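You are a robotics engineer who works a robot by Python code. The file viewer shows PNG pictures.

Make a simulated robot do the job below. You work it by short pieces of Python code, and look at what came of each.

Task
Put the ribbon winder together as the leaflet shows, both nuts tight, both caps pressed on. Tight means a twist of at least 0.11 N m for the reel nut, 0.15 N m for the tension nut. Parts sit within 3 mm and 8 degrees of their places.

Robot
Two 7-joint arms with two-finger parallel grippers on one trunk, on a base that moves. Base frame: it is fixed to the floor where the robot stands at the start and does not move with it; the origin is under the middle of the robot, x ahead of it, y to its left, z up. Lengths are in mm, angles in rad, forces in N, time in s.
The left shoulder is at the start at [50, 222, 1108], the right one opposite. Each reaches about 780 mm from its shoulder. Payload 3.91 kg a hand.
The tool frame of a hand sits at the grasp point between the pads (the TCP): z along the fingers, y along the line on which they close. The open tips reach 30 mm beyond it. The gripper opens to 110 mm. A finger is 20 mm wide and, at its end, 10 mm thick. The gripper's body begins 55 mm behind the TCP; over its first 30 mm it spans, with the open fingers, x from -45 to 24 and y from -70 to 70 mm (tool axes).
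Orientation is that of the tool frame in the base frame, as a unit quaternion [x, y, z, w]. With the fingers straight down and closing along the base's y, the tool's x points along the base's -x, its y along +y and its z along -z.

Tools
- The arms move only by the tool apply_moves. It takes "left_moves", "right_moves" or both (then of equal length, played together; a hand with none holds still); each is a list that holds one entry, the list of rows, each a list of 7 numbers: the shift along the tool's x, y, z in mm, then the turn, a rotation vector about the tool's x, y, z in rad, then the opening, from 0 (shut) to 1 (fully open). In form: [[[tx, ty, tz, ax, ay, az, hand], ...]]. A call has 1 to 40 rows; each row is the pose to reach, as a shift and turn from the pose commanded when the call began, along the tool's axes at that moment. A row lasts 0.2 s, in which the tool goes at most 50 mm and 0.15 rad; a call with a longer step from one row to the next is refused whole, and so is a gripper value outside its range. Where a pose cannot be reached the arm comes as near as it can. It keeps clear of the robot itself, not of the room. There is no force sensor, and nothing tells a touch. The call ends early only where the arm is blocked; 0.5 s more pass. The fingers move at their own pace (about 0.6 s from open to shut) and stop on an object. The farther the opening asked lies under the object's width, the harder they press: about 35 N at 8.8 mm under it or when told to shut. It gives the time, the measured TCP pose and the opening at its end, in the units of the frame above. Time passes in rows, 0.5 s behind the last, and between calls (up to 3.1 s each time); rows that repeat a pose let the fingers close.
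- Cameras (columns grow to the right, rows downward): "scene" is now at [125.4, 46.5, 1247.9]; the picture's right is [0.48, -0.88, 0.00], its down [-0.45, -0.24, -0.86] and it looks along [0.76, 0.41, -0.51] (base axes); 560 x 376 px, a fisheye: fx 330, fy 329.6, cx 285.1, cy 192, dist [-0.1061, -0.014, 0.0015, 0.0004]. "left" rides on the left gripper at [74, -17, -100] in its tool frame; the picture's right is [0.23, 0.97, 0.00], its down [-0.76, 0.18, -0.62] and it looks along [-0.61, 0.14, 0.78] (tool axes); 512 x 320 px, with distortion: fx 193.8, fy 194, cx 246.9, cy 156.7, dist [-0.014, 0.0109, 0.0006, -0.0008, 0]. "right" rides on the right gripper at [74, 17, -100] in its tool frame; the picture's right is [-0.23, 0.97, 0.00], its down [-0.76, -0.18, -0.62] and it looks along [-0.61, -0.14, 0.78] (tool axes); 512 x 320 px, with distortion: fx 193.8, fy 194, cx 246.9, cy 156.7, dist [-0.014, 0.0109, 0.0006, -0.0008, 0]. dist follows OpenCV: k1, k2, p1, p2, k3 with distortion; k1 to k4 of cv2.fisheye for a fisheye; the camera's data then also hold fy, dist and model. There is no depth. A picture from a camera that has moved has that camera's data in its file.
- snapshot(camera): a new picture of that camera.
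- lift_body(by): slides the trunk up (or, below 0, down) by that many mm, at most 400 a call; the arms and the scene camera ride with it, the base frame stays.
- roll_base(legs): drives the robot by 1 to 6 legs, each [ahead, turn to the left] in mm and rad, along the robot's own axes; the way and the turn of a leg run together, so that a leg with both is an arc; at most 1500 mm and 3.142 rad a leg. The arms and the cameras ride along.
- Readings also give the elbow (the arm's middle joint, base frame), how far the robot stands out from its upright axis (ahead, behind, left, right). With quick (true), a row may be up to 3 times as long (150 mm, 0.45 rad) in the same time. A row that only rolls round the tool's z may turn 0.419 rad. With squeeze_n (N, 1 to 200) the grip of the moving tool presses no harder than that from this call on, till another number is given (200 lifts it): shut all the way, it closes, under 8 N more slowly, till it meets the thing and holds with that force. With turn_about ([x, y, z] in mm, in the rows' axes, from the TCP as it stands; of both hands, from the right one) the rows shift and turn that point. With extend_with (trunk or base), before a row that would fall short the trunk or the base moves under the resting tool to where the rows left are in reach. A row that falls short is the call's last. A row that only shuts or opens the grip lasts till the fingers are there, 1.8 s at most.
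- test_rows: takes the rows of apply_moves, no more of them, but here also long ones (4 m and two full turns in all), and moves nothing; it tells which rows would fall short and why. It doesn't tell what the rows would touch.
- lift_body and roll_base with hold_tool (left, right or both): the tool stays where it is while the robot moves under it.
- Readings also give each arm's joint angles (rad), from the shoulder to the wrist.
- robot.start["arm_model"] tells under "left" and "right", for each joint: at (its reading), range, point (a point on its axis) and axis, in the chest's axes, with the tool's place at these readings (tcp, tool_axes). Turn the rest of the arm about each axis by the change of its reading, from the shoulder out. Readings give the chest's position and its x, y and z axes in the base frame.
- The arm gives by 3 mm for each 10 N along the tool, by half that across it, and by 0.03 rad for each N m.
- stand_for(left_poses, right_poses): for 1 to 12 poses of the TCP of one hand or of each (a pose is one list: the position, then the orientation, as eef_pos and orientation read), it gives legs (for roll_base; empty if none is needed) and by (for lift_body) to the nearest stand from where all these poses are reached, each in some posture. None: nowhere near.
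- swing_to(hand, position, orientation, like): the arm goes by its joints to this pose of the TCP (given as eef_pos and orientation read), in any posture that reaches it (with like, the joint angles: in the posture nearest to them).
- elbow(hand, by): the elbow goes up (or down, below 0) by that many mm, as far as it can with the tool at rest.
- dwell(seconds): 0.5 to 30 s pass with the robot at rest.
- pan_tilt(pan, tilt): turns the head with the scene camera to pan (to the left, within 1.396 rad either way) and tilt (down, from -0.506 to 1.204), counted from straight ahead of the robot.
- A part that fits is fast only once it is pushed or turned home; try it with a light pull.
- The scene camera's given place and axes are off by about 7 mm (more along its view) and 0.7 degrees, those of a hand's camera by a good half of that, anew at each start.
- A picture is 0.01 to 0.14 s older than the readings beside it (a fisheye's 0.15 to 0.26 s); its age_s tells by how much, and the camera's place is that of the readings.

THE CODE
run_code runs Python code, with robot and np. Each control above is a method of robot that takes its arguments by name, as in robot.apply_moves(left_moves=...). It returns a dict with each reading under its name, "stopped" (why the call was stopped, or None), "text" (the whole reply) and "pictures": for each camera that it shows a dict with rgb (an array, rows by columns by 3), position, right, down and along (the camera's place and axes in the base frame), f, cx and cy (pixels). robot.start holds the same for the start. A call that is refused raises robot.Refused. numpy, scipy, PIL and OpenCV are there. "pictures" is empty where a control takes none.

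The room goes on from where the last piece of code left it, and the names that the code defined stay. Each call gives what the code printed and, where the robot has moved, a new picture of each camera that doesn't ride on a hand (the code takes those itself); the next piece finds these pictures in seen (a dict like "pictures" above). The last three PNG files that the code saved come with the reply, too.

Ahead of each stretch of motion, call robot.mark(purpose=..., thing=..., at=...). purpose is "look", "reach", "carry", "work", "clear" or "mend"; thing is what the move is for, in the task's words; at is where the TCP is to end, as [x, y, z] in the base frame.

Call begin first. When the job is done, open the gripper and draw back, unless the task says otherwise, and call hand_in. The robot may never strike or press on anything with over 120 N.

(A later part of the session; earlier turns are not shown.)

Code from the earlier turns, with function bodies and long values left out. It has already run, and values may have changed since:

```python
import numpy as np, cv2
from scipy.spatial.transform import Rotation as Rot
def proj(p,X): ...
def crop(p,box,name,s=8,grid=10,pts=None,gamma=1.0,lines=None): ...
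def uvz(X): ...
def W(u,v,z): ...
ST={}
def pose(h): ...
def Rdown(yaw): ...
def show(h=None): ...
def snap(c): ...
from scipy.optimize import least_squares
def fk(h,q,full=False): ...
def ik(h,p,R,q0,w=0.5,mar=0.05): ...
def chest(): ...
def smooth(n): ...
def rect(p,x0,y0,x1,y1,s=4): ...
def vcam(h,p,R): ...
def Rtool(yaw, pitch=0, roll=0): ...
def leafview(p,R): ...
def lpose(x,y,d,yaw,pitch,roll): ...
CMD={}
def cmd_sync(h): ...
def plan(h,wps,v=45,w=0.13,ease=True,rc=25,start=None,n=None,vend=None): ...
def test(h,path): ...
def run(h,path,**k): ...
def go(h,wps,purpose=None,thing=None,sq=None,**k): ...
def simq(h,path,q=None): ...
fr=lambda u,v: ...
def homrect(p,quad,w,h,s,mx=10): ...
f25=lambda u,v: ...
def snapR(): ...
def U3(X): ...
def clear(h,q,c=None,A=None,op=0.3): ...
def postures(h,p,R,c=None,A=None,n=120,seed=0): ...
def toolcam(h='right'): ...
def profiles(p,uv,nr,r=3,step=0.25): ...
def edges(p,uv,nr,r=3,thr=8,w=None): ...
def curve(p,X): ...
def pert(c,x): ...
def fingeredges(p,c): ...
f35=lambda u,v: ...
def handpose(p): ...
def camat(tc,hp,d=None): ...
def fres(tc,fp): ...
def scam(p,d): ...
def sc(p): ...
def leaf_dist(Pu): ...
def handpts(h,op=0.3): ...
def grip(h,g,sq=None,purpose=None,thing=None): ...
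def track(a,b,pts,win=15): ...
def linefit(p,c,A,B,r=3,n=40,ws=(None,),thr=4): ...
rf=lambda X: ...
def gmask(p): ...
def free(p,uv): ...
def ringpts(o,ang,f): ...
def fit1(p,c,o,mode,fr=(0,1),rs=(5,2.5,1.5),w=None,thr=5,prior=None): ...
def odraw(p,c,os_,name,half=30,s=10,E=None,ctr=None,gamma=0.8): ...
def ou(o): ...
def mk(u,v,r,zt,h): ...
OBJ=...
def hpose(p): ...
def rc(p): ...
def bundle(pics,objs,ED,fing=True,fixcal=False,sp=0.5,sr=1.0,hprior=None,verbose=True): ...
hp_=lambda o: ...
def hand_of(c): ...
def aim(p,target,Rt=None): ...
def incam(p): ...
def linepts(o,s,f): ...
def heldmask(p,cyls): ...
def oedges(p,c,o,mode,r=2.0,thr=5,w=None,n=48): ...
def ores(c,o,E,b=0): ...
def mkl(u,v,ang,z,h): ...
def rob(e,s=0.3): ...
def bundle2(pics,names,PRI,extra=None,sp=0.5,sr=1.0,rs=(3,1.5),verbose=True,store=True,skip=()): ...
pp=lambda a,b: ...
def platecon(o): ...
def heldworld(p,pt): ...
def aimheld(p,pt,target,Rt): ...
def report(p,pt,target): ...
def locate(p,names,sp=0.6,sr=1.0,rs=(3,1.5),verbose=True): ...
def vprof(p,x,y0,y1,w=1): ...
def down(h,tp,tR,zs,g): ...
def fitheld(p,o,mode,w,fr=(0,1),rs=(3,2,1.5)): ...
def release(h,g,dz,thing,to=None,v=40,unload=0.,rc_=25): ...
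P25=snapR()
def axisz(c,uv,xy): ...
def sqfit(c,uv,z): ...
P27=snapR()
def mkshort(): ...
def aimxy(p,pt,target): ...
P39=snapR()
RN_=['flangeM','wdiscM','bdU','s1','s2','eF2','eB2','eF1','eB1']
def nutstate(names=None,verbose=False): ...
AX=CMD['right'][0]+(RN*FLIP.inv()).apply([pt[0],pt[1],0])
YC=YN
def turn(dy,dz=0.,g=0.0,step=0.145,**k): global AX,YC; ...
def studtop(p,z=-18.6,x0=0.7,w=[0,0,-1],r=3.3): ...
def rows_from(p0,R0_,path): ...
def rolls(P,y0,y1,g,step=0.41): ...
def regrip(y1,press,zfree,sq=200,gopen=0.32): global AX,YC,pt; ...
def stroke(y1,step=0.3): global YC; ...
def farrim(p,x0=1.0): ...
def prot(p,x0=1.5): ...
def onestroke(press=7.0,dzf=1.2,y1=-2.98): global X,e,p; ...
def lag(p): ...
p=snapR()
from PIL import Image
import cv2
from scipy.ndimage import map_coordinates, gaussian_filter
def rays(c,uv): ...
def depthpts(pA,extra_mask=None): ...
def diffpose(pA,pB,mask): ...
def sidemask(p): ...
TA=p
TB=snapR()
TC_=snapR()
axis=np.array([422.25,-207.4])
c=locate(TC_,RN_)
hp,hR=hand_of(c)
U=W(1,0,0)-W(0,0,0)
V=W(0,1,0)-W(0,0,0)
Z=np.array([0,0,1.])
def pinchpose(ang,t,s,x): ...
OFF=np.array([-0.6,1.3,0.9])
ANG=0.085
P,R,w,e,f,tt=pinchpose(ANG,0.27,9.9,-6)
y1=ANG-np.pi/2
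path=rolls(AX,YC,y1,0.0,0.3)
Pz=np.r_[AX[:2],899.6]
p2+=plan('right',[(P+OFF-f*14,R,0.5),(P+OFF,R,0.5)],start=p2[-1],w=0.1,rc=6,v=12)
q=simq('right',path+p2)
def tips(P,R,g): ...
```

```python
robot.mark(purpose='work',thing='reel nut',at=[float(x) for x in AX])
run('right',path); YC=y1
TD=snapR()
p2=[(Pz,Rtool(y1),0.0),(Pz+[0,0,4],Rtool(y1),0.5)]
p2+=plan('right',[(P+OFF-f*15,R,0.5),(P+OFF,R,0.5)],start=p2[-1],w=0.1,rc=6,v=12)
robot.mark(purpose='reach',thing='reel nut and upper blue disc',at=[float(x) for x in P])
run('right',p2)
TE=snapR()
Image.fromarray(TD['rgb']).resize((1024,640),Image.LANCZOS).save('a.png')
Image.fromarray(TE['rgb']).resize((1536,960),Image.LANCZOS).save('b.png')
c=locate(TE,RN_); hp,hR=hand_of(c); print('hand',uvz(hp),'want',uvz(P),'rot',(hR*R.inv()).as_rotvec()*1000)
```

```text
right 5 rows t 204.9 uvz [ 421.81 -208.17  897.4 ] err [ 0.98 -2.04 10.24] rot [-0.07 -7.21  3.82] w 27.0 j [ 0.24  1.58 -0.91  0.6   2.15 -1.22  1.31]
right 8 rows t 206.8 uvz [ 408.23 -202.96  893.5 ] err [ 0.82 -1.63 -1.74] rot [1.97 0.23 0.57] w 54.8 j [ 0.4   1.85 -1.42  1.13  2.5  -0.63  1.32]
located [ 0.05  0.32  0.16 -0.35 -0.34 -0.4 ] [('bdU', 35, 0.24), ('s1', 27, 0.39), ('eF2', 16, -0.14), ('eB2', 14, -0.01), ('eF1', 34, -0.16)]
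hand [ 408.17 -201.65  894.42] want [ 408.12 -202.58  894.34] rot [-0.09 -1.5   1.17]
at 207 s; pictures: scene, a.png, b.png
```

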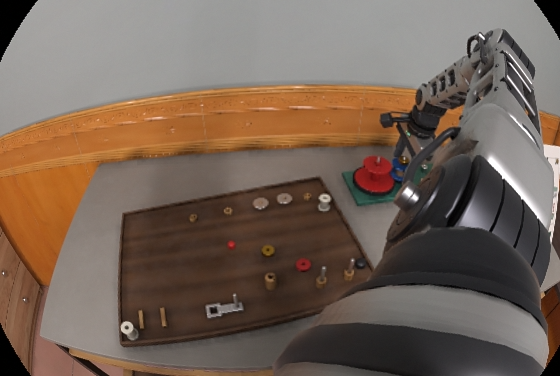

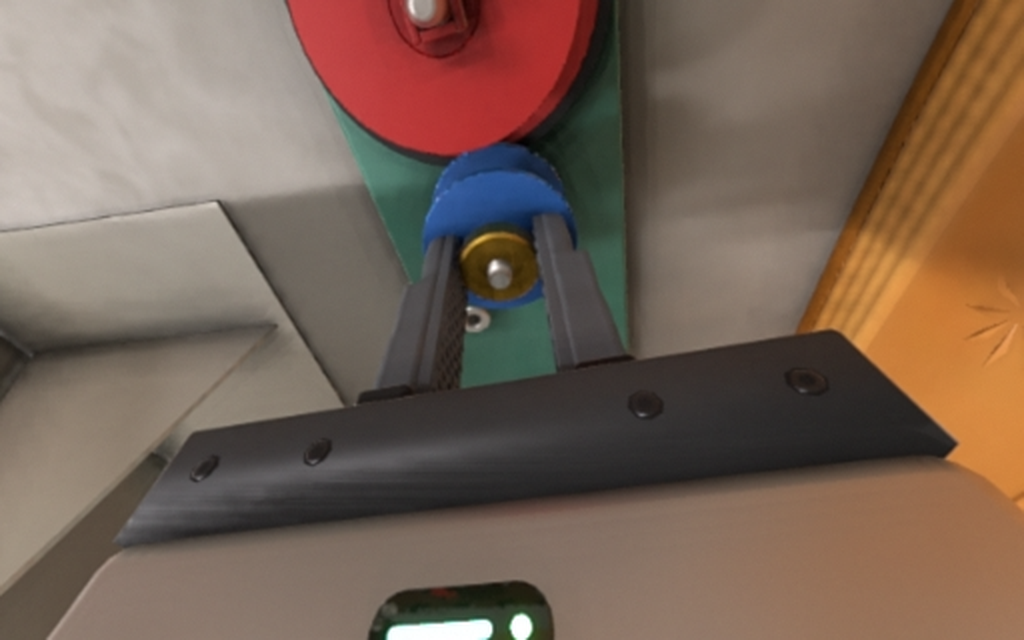

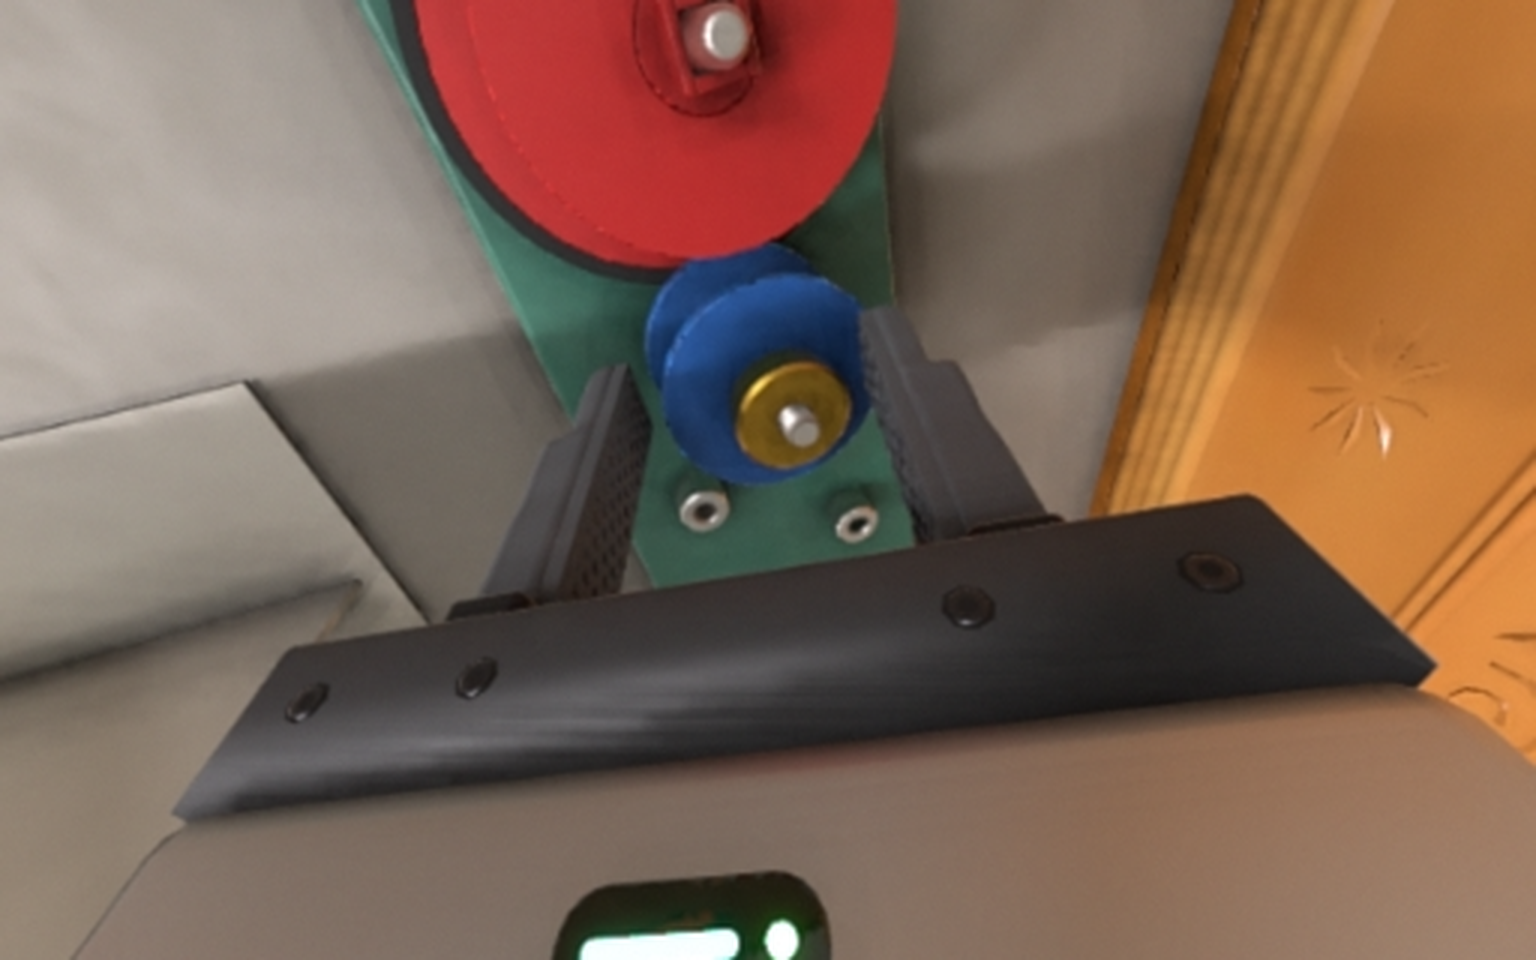

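```python
c=locate(TE,RN_)
on=mk(axis[0],axis[1],13.5,881,7)
o2,E,m=fit1(TE,c,on,'sil',fr=(0,1,3),w=[.5,.5,-1],thr=3); print('nut',ou(o2),m,len(E[0]))
odraw(TE,c,[o2,OBJ['bdU'][0]],'a.png',half=45,s=10,E=E)
robot.mark(purpose='work',thing='reel nut',at=[float(x) for x in P])
grip('right',0.0,200)
TF=snapR()
Image.fromarray(TF['rgb']).resize((1536,960),Image.LANCZOS).save('b.png')
def pmask(p):
    m=np.ones(p['rgb'].shape[:2],np.uint8)
    cv2.fillPoly(m,[np.array([[0,320],[0,215],[90,208],[143,195],[178,135],[200,112],[285,92],[305,95],[328,120],[358,165],[425,155],[512,130],[512,320]])],0)
    m[:3]=0; m[:,:3]=0; m[:,-3:]=0
    return m>0
d=diffpose(TE,TF,pmask(TE)); print(d, 'along t',d[0][:3]@tt,'along e',d[0][:3]@e)
```

```text
located [ 0.05  0.32  0.16 -0.35 -0.34 -0.4 ] [('bdU', 35, 0.24), ('s1', 27, 0.39), ('eF2', 16, -0.14), ('eB2', 14, -0.01), ('eF1', 34, -0.16)]
nut [ 406.91 -172.04   13.5   928.51    7.  ] 0.3656145253494218 30
right 1 rows t 212.0 uvz [ 407.98 -203.09  894.4 ] err [ 0.62 -1.83 -0.84] rot [1.97 0.23 0.57] w 43.7 j [ 0.4   1.86 -1.42  1.13  2.5  -0.63  1.32]
(array([-0.57,  0.5 ,  0.14, -0.66,  0.96,  0.08]), np.int64(19758), np.float64(1.8795978968749776)) along t -0.6780373870587699 along e -0.2951448718814192
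at 212 s; pictures: scene, a.png, b.png
```

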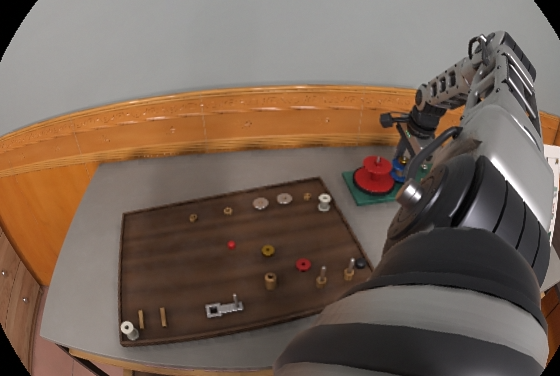

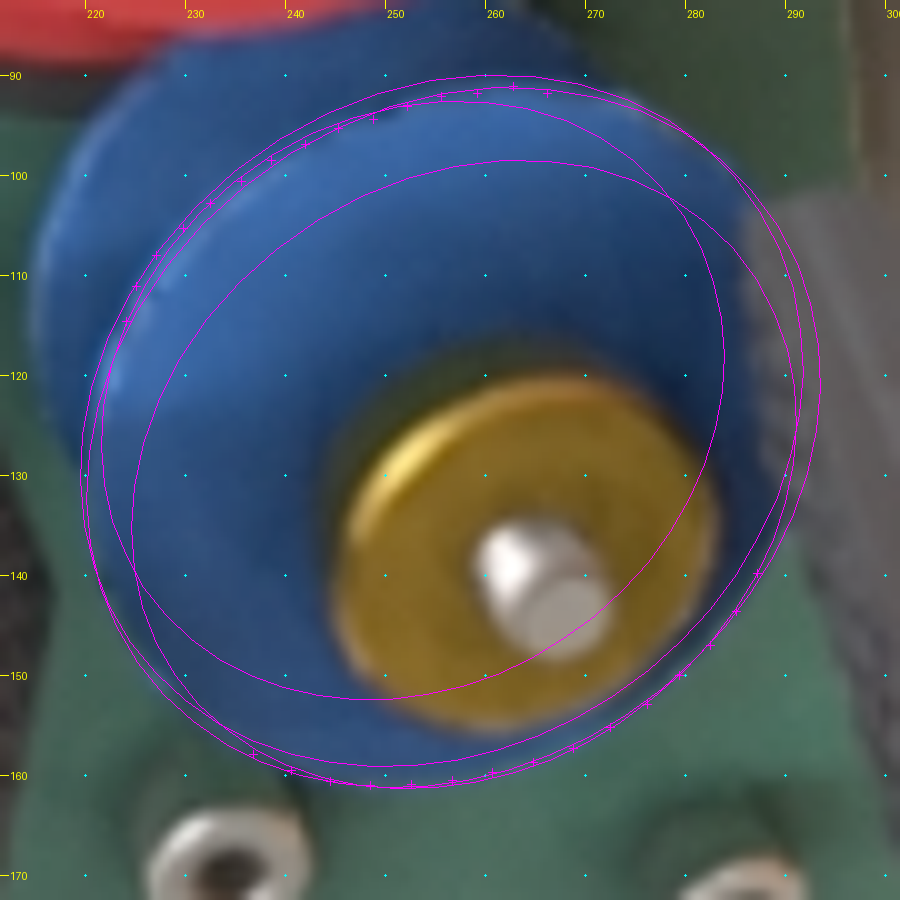

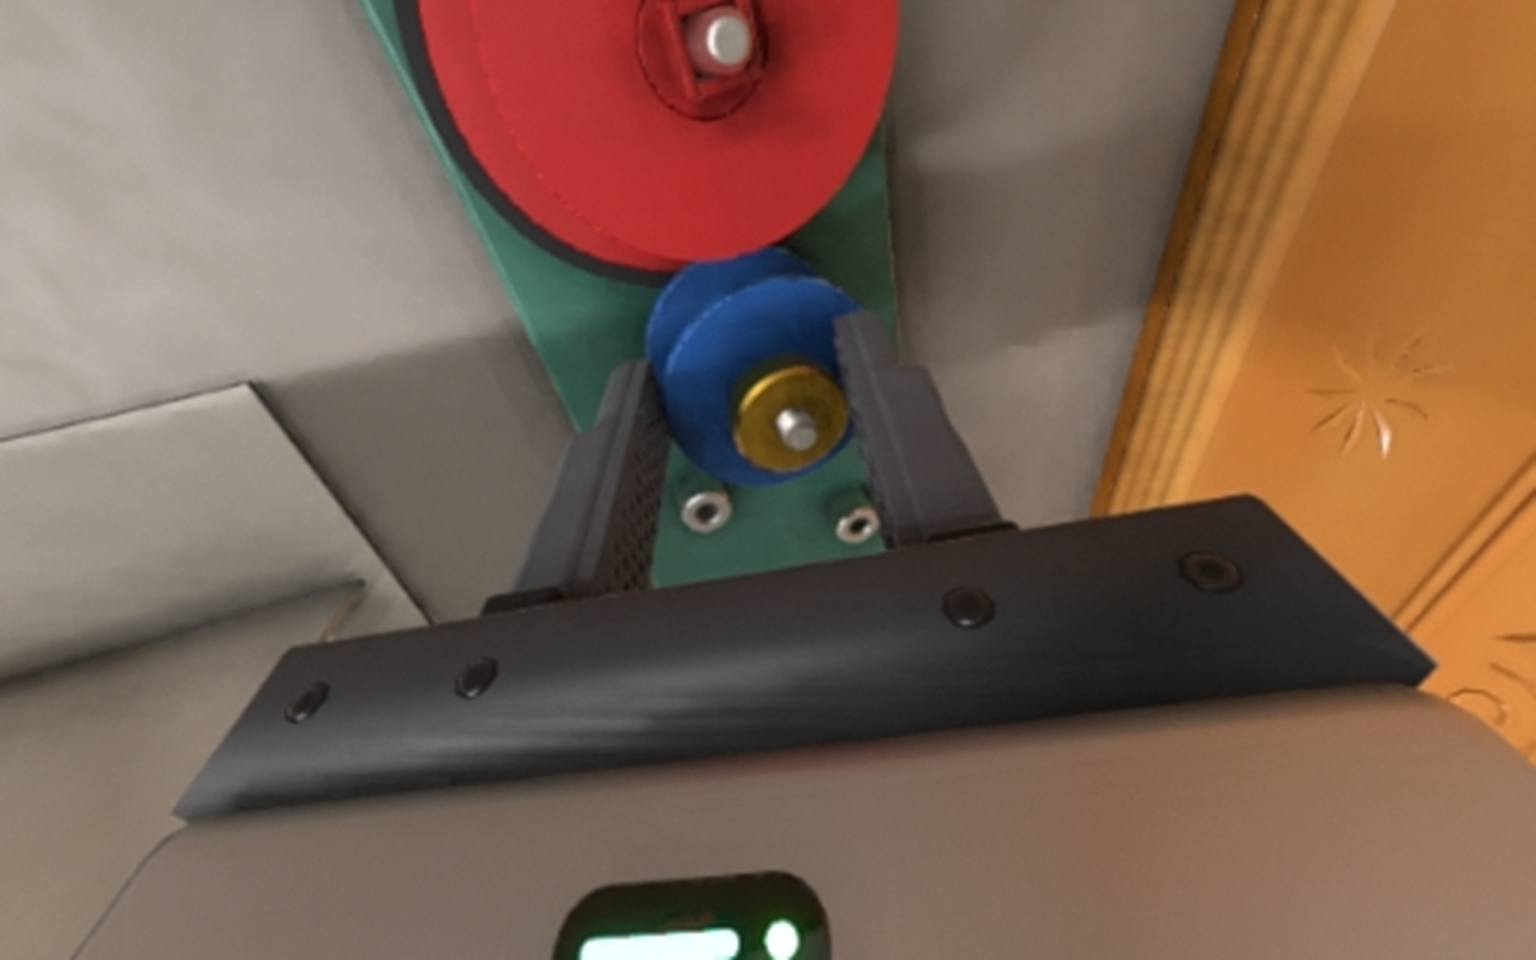

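```python
P0=CMD['right'][0].copy(); cE=locate(TE,RN_,verbose=False); hE=hand_of(cE)[0]
def shift(x,dz,n=2):
    a=CMD['right'][0].copy(); b=P0+tt*x-Z*dz
    robot.mark(purpose='work',thing='reel nut',at=[float(k) for k in b])
    run('right',[(a+(b-a)*i/n,R,0.0) for i in range(1,n+1)])
    p=snapR(); d=diffpose2(TE,p,pmask(TE),tt*min(x,x-1))
    print('cmd',x,dz,'actual t %.2f e %.2f z %.2f'%(d[0][:3]@tt,d[0][:3]@e,d[0][2]),'rot',d[0][3:],'lag %.2f'%(x-d[0][:3]@tt),d[1:])
    return p
def diffpose2(pA,pB,mask,t0):
    c,uv,X,ok=depthpts(pA); ok=ok&mask.ravel(); hp=hand_of(c)[0]; d=np.r_[t0,np.zeros(5)]
    for sg in (2.5,0.8):
        A=[gaussian_filter(pA['rgb'][...,k].astype(float),sg) for k in range(3)]; B=[gaussian_filter(pB['rgb'][...,k].astype(float),sg) for k in range(3)]
        g=sum(np.hypot(*np.gradient(a)) for a in A).ravel(); o=ok&(g>5)
        Xo=X[o]; a=np.concatenate([x.ravel()[o] for x in A]); u0=proj(c,Xo)-uv[o]
        def f_(d):
            Y=Rot.from_rotvec(d[3:6]/1000).inv().apply(Xo-hp-d[:3])+hp; q=proj(c,Y)-u0
            b=np.concatenate([map_coordinates(x,[q[:,1],q[:,0]],order=1,mode='nearest') for x in B])
            return np.r_[b*(1+d[6]/100)+d[7]-a,d[3:6]*0.5]
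        s=least_squares(f_,d,loss='soft_l1',f_scale=2,jac='3-point',max_nfev=40); d=s.x
    return d[:6],o.sum(),round(float(np.sqrt(np.mean(s.fun**2))),2)
TG=shift(4,2)
Image.fromarray(TG['rgb']).resize((1536,960),Image.LANCZOS).save('b.png')
c=locate(TG,RN_); print((hand_of(c)[0]-hE)@tt)
```

```text
right 2 rows t 212.6 uvz [ 408.06 -203.53  894.4 ] err [-0.65  1.49  1.16] rot [3.83 3.44 3.77] w 43.7 j [ 0.41  1.85 -1.43  1.12  2.51 -0.64  1.3 ]
cmd 4 2 actual t -0.28 e -0.19 z 0.12 rot [3.89 3.93 3.  ] lag 4.28 (np.int64(19758), 2.01)
located [-0.75  1.21 -0.05 -0.18 -0.04 -0.43] [('bdU', 23, 0.1), ('s1', 28, 0.34), ('eF2', 17, 0.02), ('eB2', 16, 0.18), ('eF1', 35, -0.11)]
-0.19386166750447362
at 213 s; pictures: scene, b.png
```

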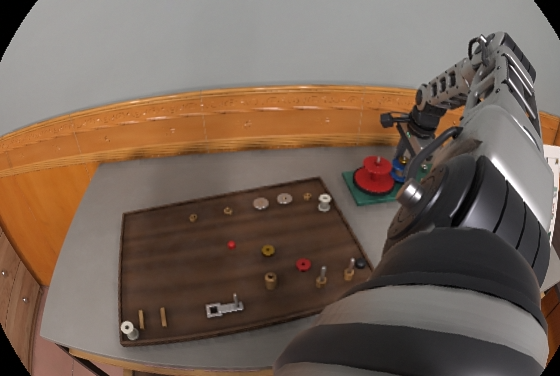

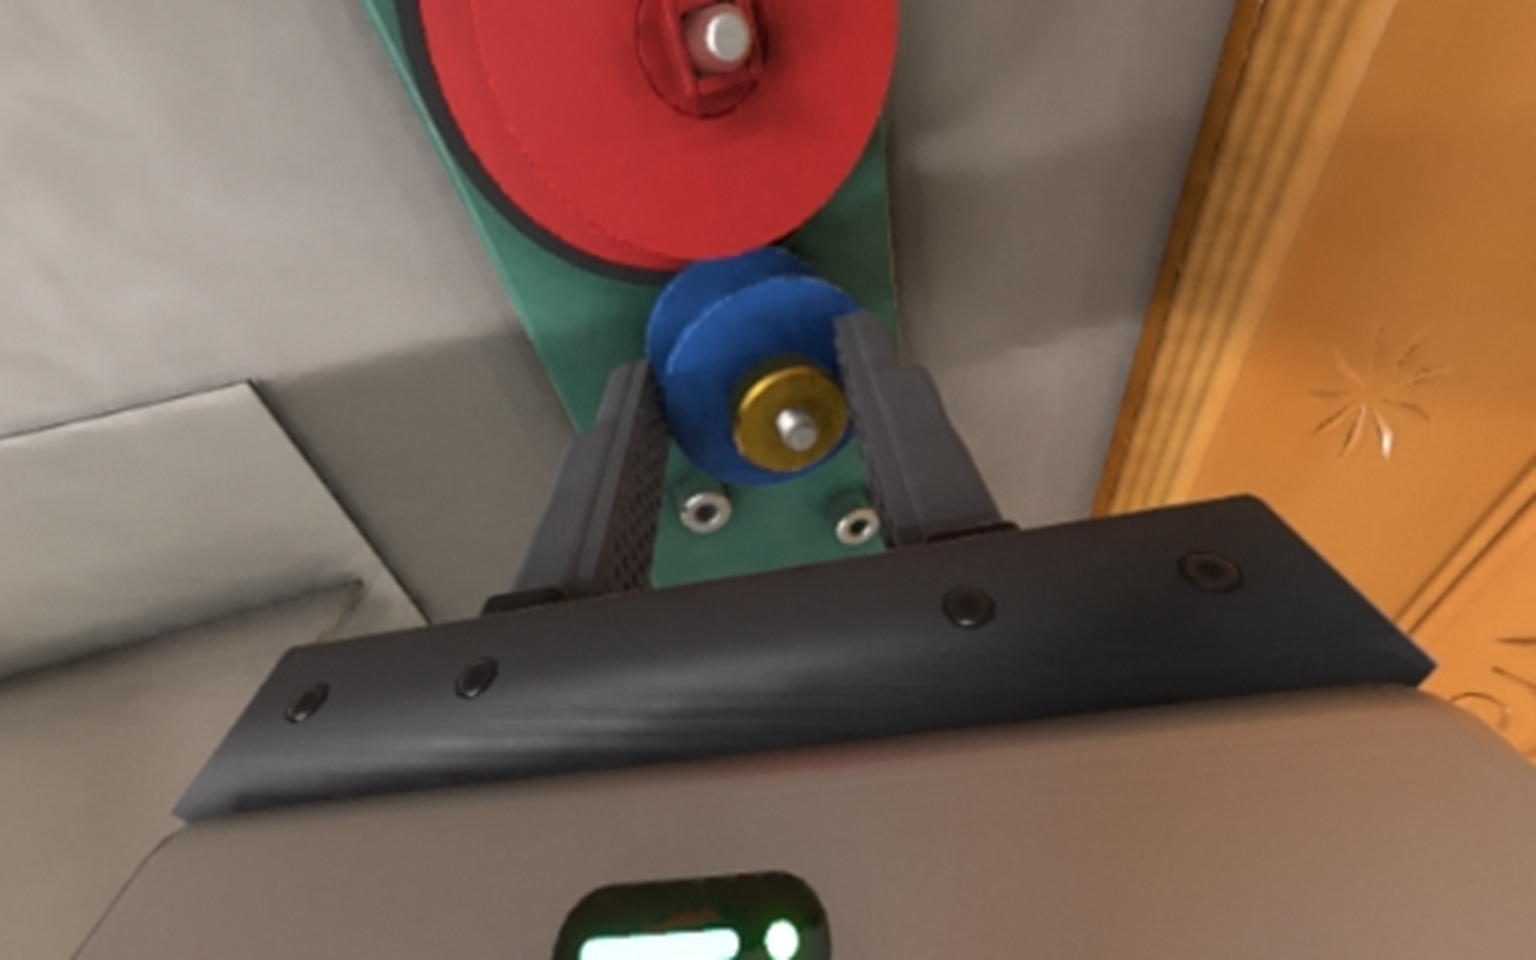

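```python
TH=shift(6.5,4)
Image.fromarray(TH['rgb']).resize((1536,960),Image.LANCZOS).save('b.png')
c=locate(TH,RN_); print((hand_of(c)[0]-hE)@tt)
print((hpose(TH)[0]-hpose(TE)[0])@tt,(hpose(TG)[0]-hpose(TE)[0])@tt)
```

```text
right 2 rows t 213.1 uvz [ 409.07 -203.31  895.1 ] err [-0.67  4.32  3.86] rot [7.85 2.77 7.05] w 43.7 j [ 0.42  1.85 -1.44  1.11  2.52 -0.64  1.29]
cmd 6.5 4 actual t -0.01 e -0.20 z 0.13 rot [8.29 4.22 5.32] lag 6.51 (np.int64(19758), 2.1)
located [-0.4   0.84 -0.12 -0.25 -0.07 -0.45] [('bdU', 22, 0.14), ('s1', 26, 0.35), ('eF2', 17, -0.05), ('eB2', 17, -0.06), ('eF1', 35, -0.14)]
-0.0444976000455439
0.5957281300716932 0.9243659426394625
at 213 s; pictures: scene, b.png
```

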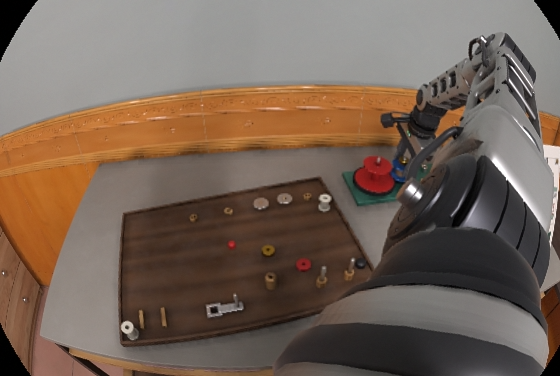

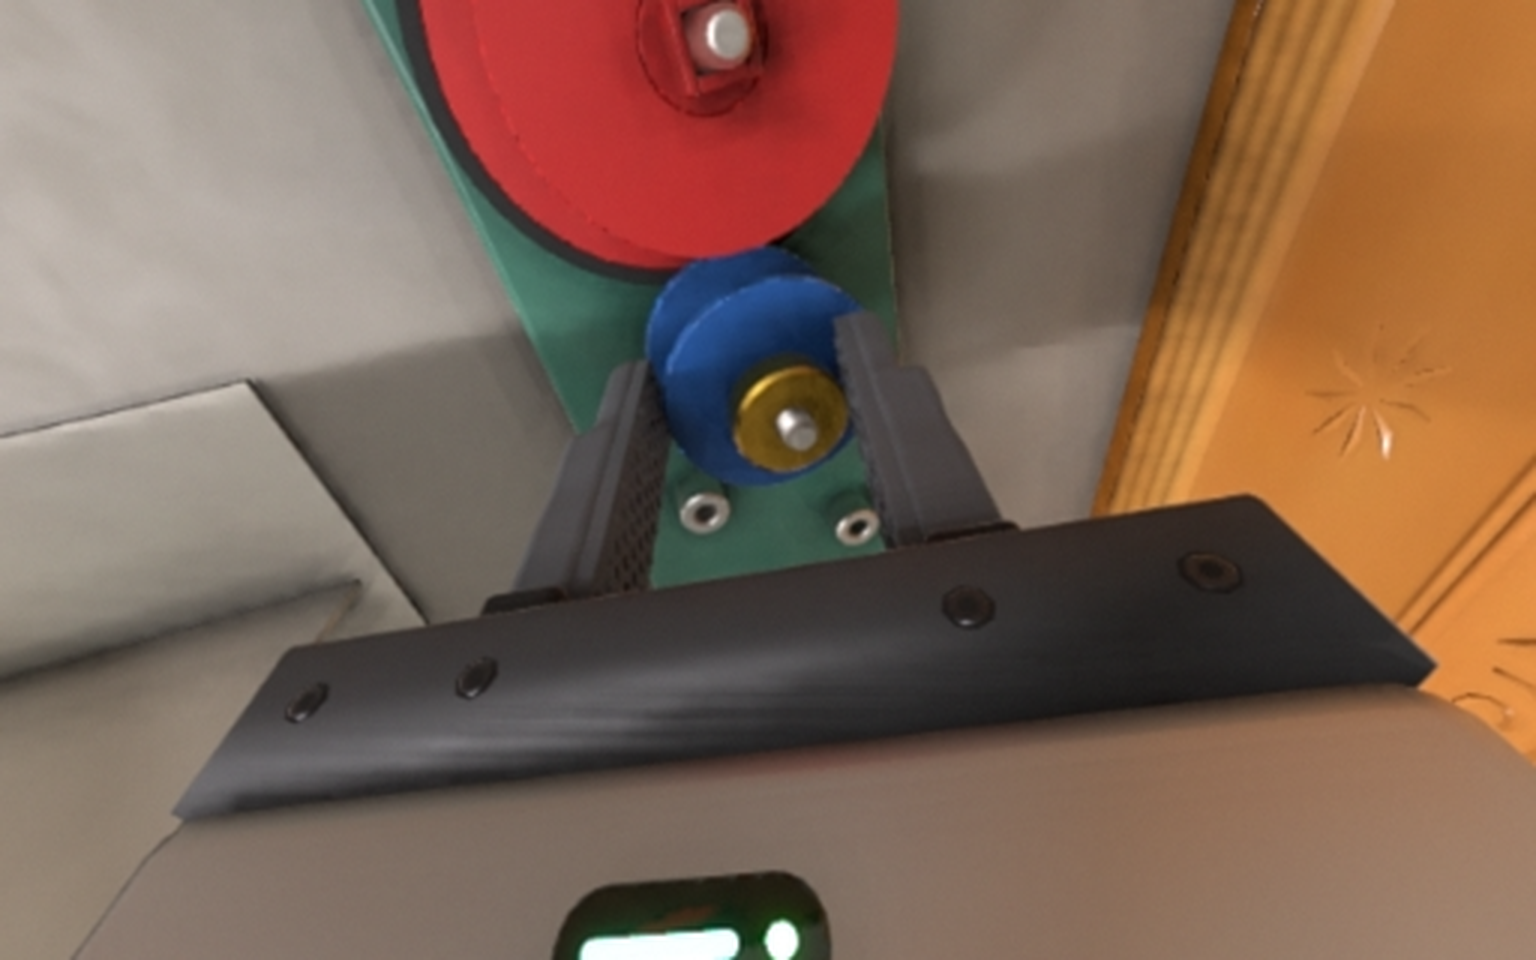

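```python
TI=shift(9,7)
Image.fromarray(TI['rgb']).resize((1536,960),Image.LANCZOS).save('b.png')
c=locate(TI,RN_); print((hand_of(c)[0]-hE)@tt)
print((hpose(TI)[0]-hpose(TE)[0])@tt)
```

```text
right 2 rows t 214.0 uvz [ 407.97 -204.87  894.7 ] err [-2.19  4.84  6.46] rot [10.97  3.37  4.67] w 44.2 j [ 0.43  1.84 -1.45  1.1   2.54 -0.65  1.27]
cmd 9 7 actual t 3.29 e -0.38 z -0.34 rot [11.86  3.86  4.27] lag 5.71 (np.int64(19758), 3.53)
located [-0.02  0.65  0.23 -0.31 -0.1  -0.15] [('bdU', 24, 0.25), ('s1', 25, 0.28), ('eF2', 18, -0.05), ('eB2', 17, -0.05), ('eF1', 33, -0.09)]
3.2549226877333126
3.589829781066645
at 214 s; pictures: scene, b.png
```

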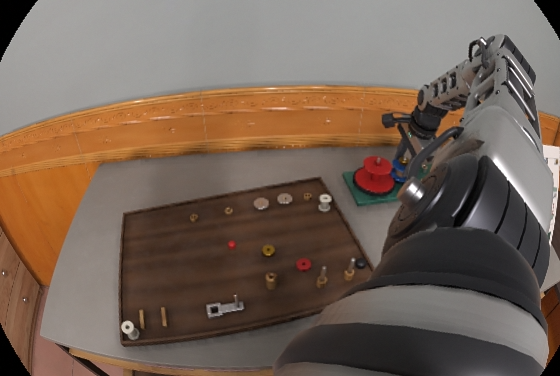

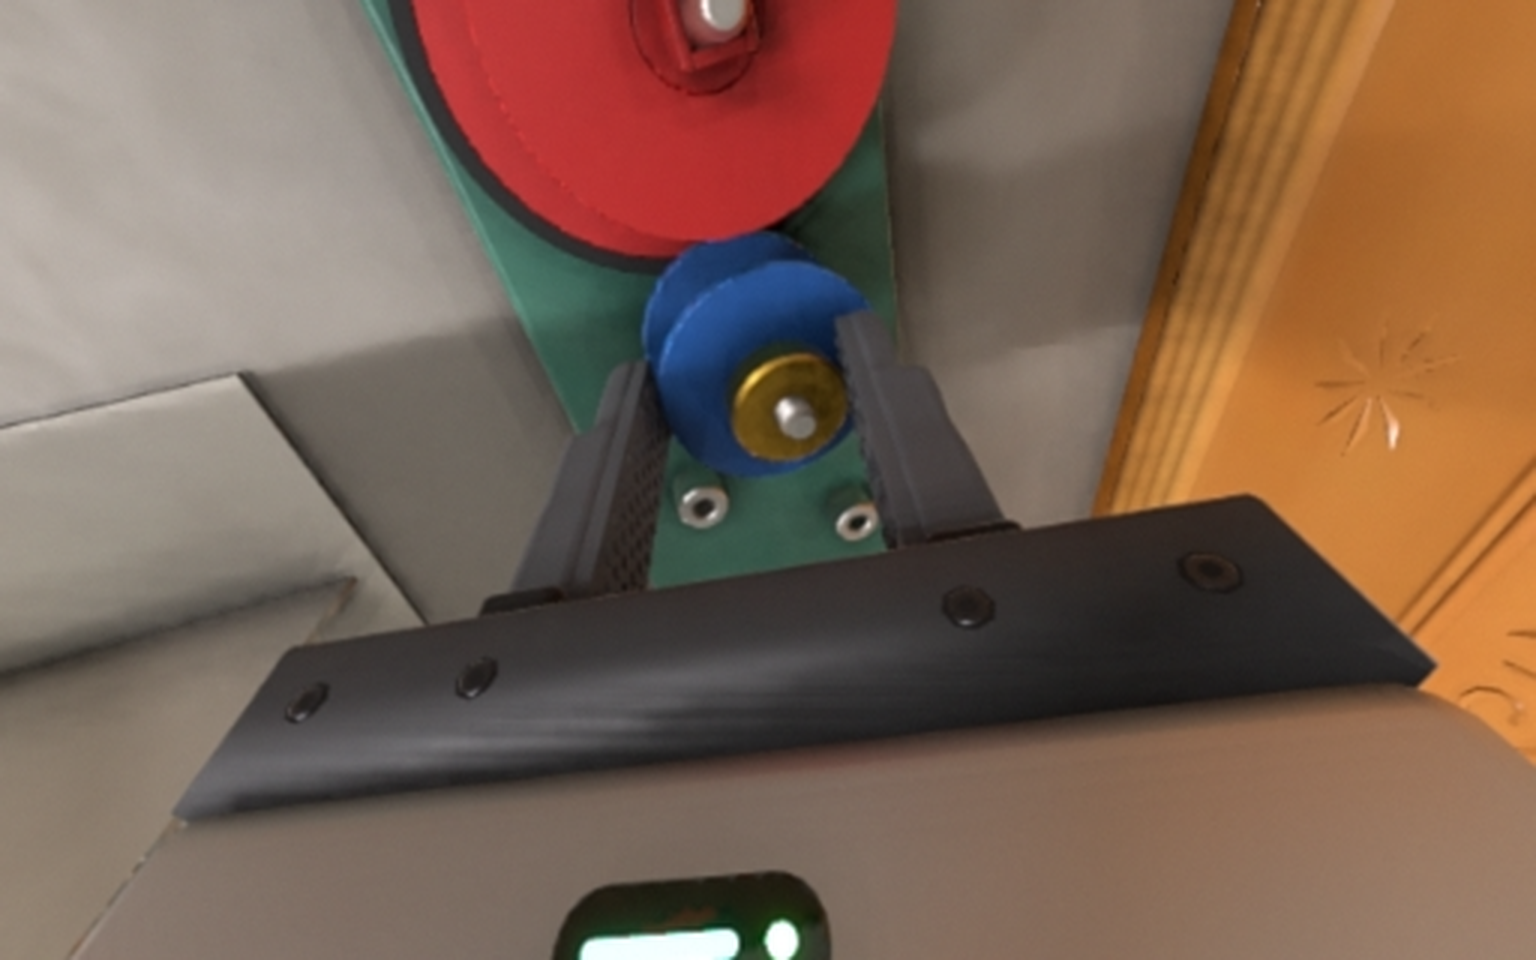

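```python
def shift(x,dz,n=2):
    a=CMD['right'][0].copy(); b=P0+tt*x-Z*dz
    robot.mark(purpose='work',thing='reel nut',at=[float(k) for k in b])
    run('right',[(a+(b-a)*i/n,R,0.0) for i in range(1,n+1)])
    p=snapR(); c=locate(p,RN_); h_,R_=hand_of(c); d=h_-hE
    print('cmd',x,dz,'actual t %.2f e %.2f z %.2f'%(d@tt,d@e,d[2]),'lag %.2f'%(x-d@tt),'by readings t %.2f'%((hpose(p)[0]-hpose(TE)[0])@tt))
    return p
TJ=shift(12,7)
Image.fromarray(TJ['rgb']).resize((1536,960),Image.LANCZOS).save('b.png')
```

```text
right 2 rows t 214.7 uvz [ 407.72 -208.86  894.2 ] err [-2.39  3.73  5.96] rot [9.34 4.48 4.52] w 44.2 j [ 0.44  1.84 -1.46  1.09  2.54 -0.65  1.26]
located [-0.41  0.36  0.08 -0.24 -0.09 -0.55] [('bdU', 21, 0.07), ('s1', 24, 0.37), ('eF2', 18, -0.07), ('eB2', 19, 0.05), ('eF1', 31, -0.15)]
cmd 12 7 actual t 6.21 e -0.50 z -0.50 lag 5.79 by readings t 6.41
at 215 s; pictures: scene, b.png
```

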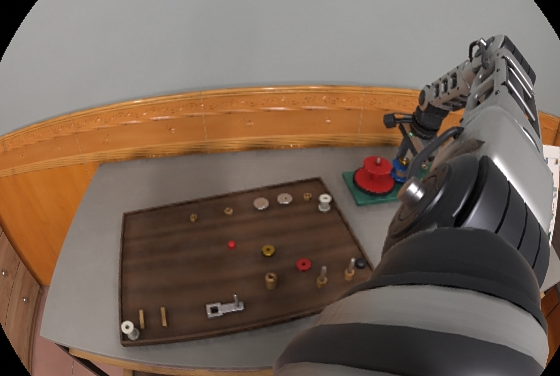

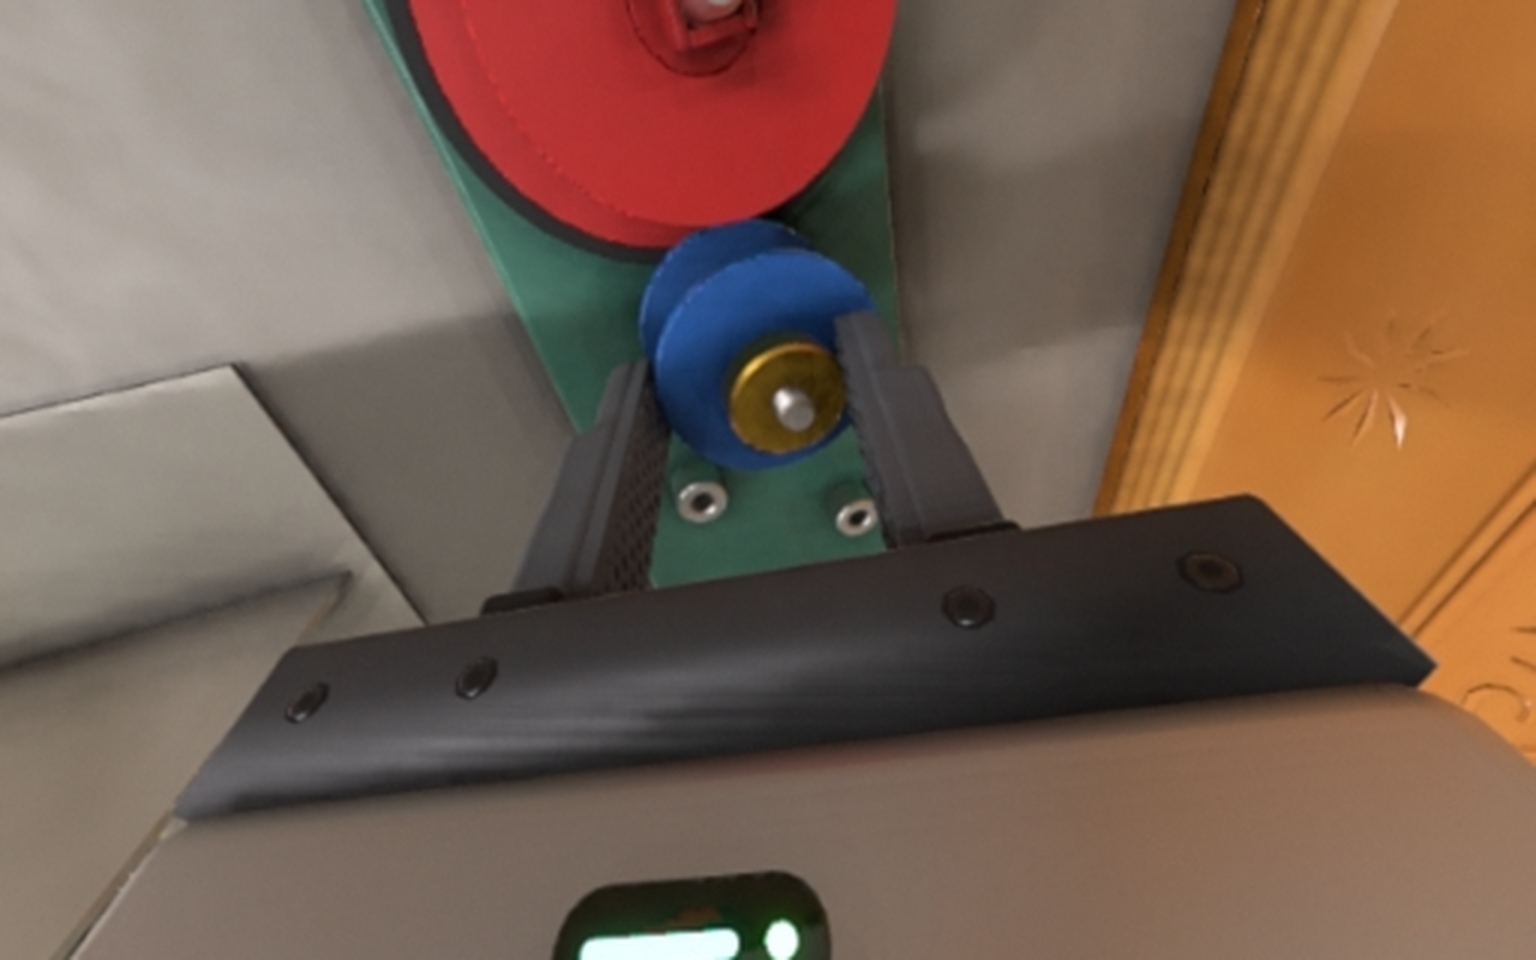

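```python
def rect(p,c,xy,z,half=16,n=320):
    g=np.linspace(-half,half,n); a,b=np.meshgrid(g,g); X=np.r_[xy,z]+a.ravel()[:,None]*U-b.ravel()[:,None]*V
    q=proj(c,X); return np.dstack([map_coordinates(p['rgb'][...,k].astype(float),[q[:,1],q[:,0]],order=3).reshape(n,n) for k in range(3)])
A0=W(axis[0],axis[1],0)[:2]
rows=[];rows2=[]
for p_ in [TE,TF,TH,TI,TJ]:
    c=locate(p_,RN_,verbose=False)
    im=rect(p_,c,A0,881.)[...,0]; im=im-gaussian_filter(im,30); rows.append(np.clip(128+im*7,0,255))
    im=rect(p_,c,A0,867.5,half=32)[...,2]; im=gaussian_filter(im,2)-gaussian_filter(im,14); rows2.append(np.clip(128+im*20,0,255))
Image.fromarray(np.vstack([np.hstack(rows),np.hstack(rows2)]).astype(np.uint8)).save('a.png')
```

```text
at 215 s; pictures: a.png
```

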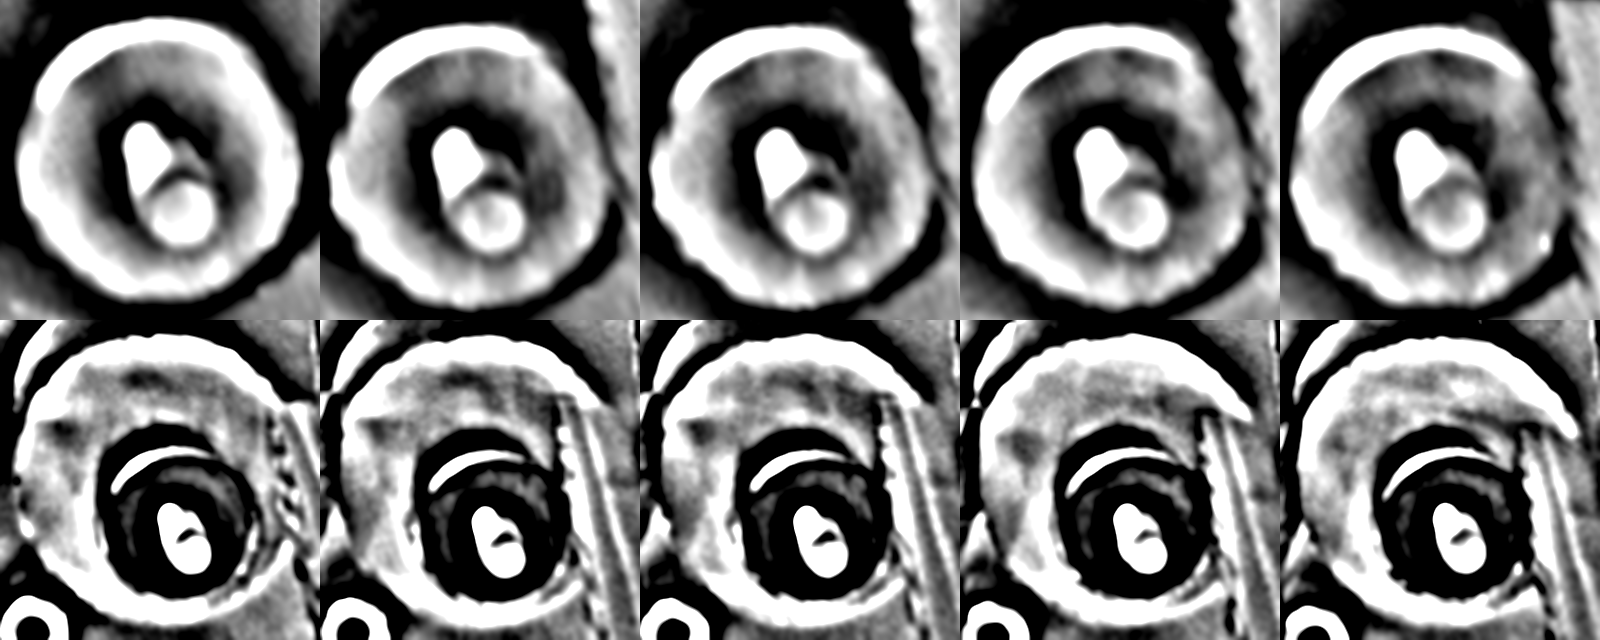

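```python
TK=shift(17,7,n=2)
Image.fromarray(TK['rgb']).resize((1536,960),Image.LANCZOS).save('b.png')
```

```text
right 2 rows t 215.4 uvz [ 409.3  -215.07  893.2 ] err [-0.92  2.89  4.96] rot [11.5   3.66  0.28] w 43.5 j [ 0.45  1.83 -1.48  1.06  2.57 -0.66  1.23]
located [-0.1   0.53  0.35 -0.02 -0.16 -0.36] [('flangeM', 12, 0.46), ('bdU', 22, 0.21), ('s1', 23, 0.04), ('s2', 14, 0.31), ('eF2', 20, -0.07), ('eB2', 22, 0.08), ('eF1', 27, -0.04)]
cmd 17 7 actual t 12.16 e -0.51 z -0.90 lag 4.84 by readings t 12.41
at 215 s; pictures: scene, b.png
```

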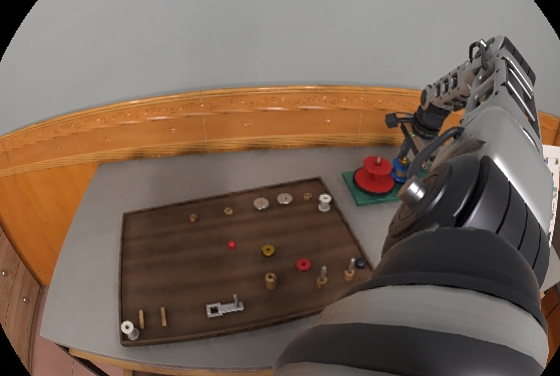

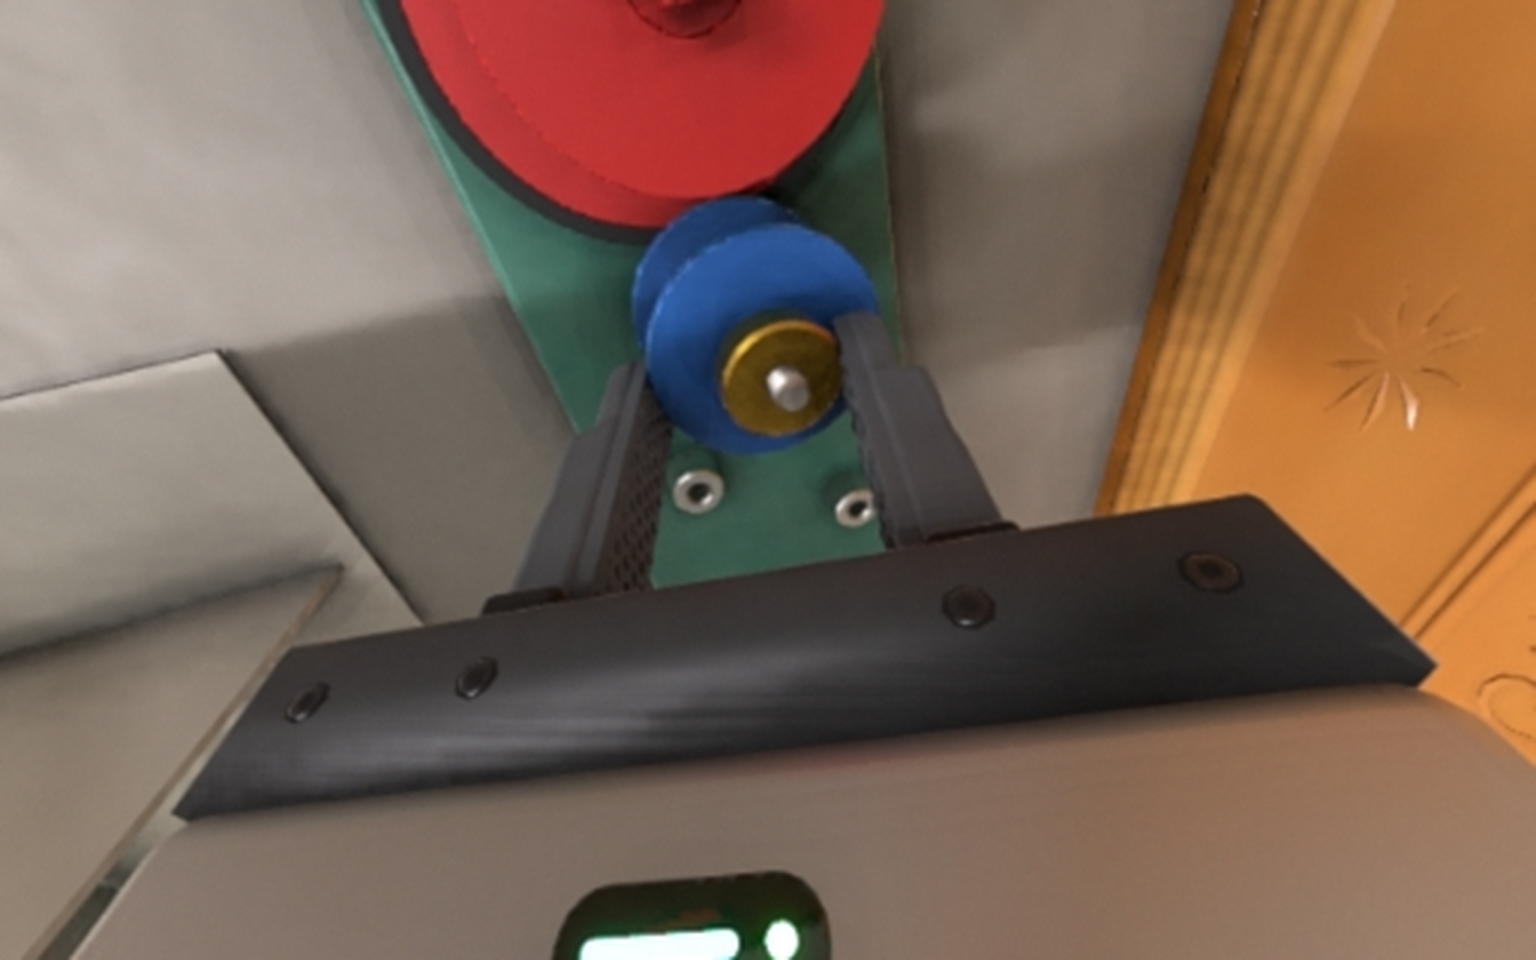

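```python
allp={k:v for k,v in globals().items() if isinstance(v,dict) and 'rgb' in v and 'st' in v and k[0] in 'RPS' and k[1:].isdigit()}
def views(X,cam='right',n=8):
    out=[]
    for k,p_ in allp.items():
        if p_.get('cam')!=cam: continue
        c=rc(p_) if cam=='right' else p_
        d=X-np.array(c['position']); z=d@np.array(c['along'])
        if z<30: continue
        q=proj(c,X[None])[0]
        if 8<q[0]<504 and 8<q[1]<(215-q[0]*0.16 if cam=='right' else 368) and z/np.linalg.norm(d)>0.5: out.append((round(np.linalg.norm(d)),k,np.round(q).tolist(),np.round(uvz(np.array(c['position']))).tolist()))
    return sorted(out)[:n]
for nm,X in [('crank',W(85,230,815)),('handle',W(151,137,830)),('bcap',W(180,-35,815)),('rcap',W(245,213,815)),('pin1',W(156,-9,850)),('pin2',W(146,51,850)),('roll2',W(45,425,830))]:
    print(nm); [print('  ',x) for x in views(X)]
print(list(allp))
```

```text
crank
   (232, 'P39', [34.0, 145.0], [254.0, 326.0, 942.0])
   (233, 'P40', [34.0, 145.0], [254.0, 326.0, 943.0])
   (254, 'P27', [116.0, 158.0], [140.0, 416.0, 978.0])
   (255, 'P26', [116.0, 159.0], [140.0, 418.0, 979.0])
   (269, 'P25', [105.0, 94.0], [122.0, 399.0, 1020.0])
handle
   (172, 'P53', [471.0, 99.0], [128.0, 4.0, 937.0])
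   (173, 'P54', [470.0, 99.0], [128.0, 4.0, 938.0])
   (189, 'P52', [440.0, 85.0], [128.0, 2.0, 961.0])
   (270, 'P32', [26.0, 206.0], [346.0, 289.0, 939.0])
   (271, 'P33', [26.0, 206.0], [346.0, 289.0, 940.0])
   (292, 'R7', [183.0, 45.0], [120.0, 222.0, 1108.0])
   (325, 'P25', [114.0, 176.0], [122.0, 399.0, 1020.0])
   (439, 'R6', [155.0, 25.0], [94.0, 291.0, 1237.0])
bcap
   (138, 'P53', [174.0, 91.0], [128.0, 4.0, 937.0])
   (139, 'P54', [175.0, 91.0], [128.0, 4.0, 938.0])
   (159, 'P52', [186.0, 79.0], [128.0, 2.0, 961.0])
   (230, 'P4', [94.0, 190.0], [286.0, 131.0, 935.0])
   (230, 'P5', [94.0, 191.0], [286.0, 130.0, 934.0])
   (248, 'P3', [110.0, 164.0], [288.0, 128.0, 968.0])
   (262, 'R8', [146.0, 60.0], [192.0, 85.0, 1047.0])
   (394, 'R7', [81.0, 83.0], [120.0, 222.0, 1108.0])
rcap
   (171, 'P39', [233.0, 166.0], [254.0, 326.0, 942.0])
   (171, 'P40', [233.0, 166.0], [254.0, 326.0, 943.0])
   (177, 'P32', [106.0, 128.0], [346.0, 289.0, 939.0])
   (178, 'P33', [107.0, 127.0], [346.0, 289.0, 940.0])
   (209, 'P46', [133.0, 183.0], [317.0, 366.0, 938.0])
   (210, 'P47', [134.0, 183.0], [317.0, 367.0, 939.0])
   (250, 'P14', [47.0, 184.0], [292.0, 427.0, 935.0])
   (251, 'P13', [48.0, 183.0], [292.0, 428.0, 936.0])
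pin1
   (92, 'P53', [208.0, 77.0], [128.0, 4.0, 937.0])
   (93, 'P54', [208.0, 76.0], [128.0, 4.0, 938.0])
   (115, 'P52', [218.0, 62.0], [128.0, 2.0, 961.0])
   (208, 'P5', [12.0, 201.0], [286.0, 130.0, 934.0])
   (209, 'P4', [12.0, 200.0], [286.0, 131.0, 935.0])
   (222, 'R8', [128.0, 26.0], [192.0, 85.0, 1047.0])
   (224, 'P3', [48.0, 164.0], [288.0, 128.0, 968.0])
   (348, 'R7', [68.0, 70.0], [120.0, 222.0, 1108.0])
pin2
   (101, 'P53', [348.0, 76.0], [128.0, 4.0, 937.0])
   (101, 'P54', [347.0, 75.0], [128.0, 4.0, 938.0])
   (123, 'P52', [333.0, 62.0], [128.0, 2.0, 961.0])
   (215, 'P18', [19.0, 169.0], [282.0, 181.0, 953.0])
   (215, 'P19', [18.0, 169.0], [282.0, 181.0, 954.0])
   (311, 'R7', [108.0, 54.0], [120.0, 222.0, 1108.0])
   (458, 'R6', [94.0, 12.0], [94.0, 291.0, 1237.0])
roll2
['R1', 'S1', 'R2', 'S2', 'R3', 'R4', 'S3', 'R5', 'S4', 'R6', 'R7', 'R8', 'R9', 'S5', 'R10', 'R11', 'R12', 'R13', 'R14', 'R15', 'P1', 'P2', 'P3', 'P4', 'P5', 'P6', 'P7', 'P8', 'P9', 'P10', 'P11', 'P12', 'P13', 'P14', 'P15', 'P16', 'P17', 'P18', 'P19', 'P20', 'P21', 'P22', 'P23', 'P24', 'P25', 'P26', 'P27', 'P28', 'P29', 'P30', 'P31', 'P32', 'P33', 'P34', 'P35', 'P36', 'P37', 'P38', 'P39', 'P40', 'P41', 'P42', 'P43', 'P44', 'P45', 'P46', 'P47', 'P48', 'P49', 'P50', 'P51', 'P52', 'P53', 'P54', 'P55', 'P56', 'P57']
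at 215 s; pictures: none, as the robot has not moved
```

```python
crop(P25,(70,60,150,130),'a.png',s=12,gamma=0.8)
crop(P27,(80,125,160,195),'b.png',s=12,gamma=0.8)
crop(P39,(0,105,80,185),'c.png',s=12,gamma=0.8)
```

```text
at 215 s; pictures: a.png, b.png, c.png
```

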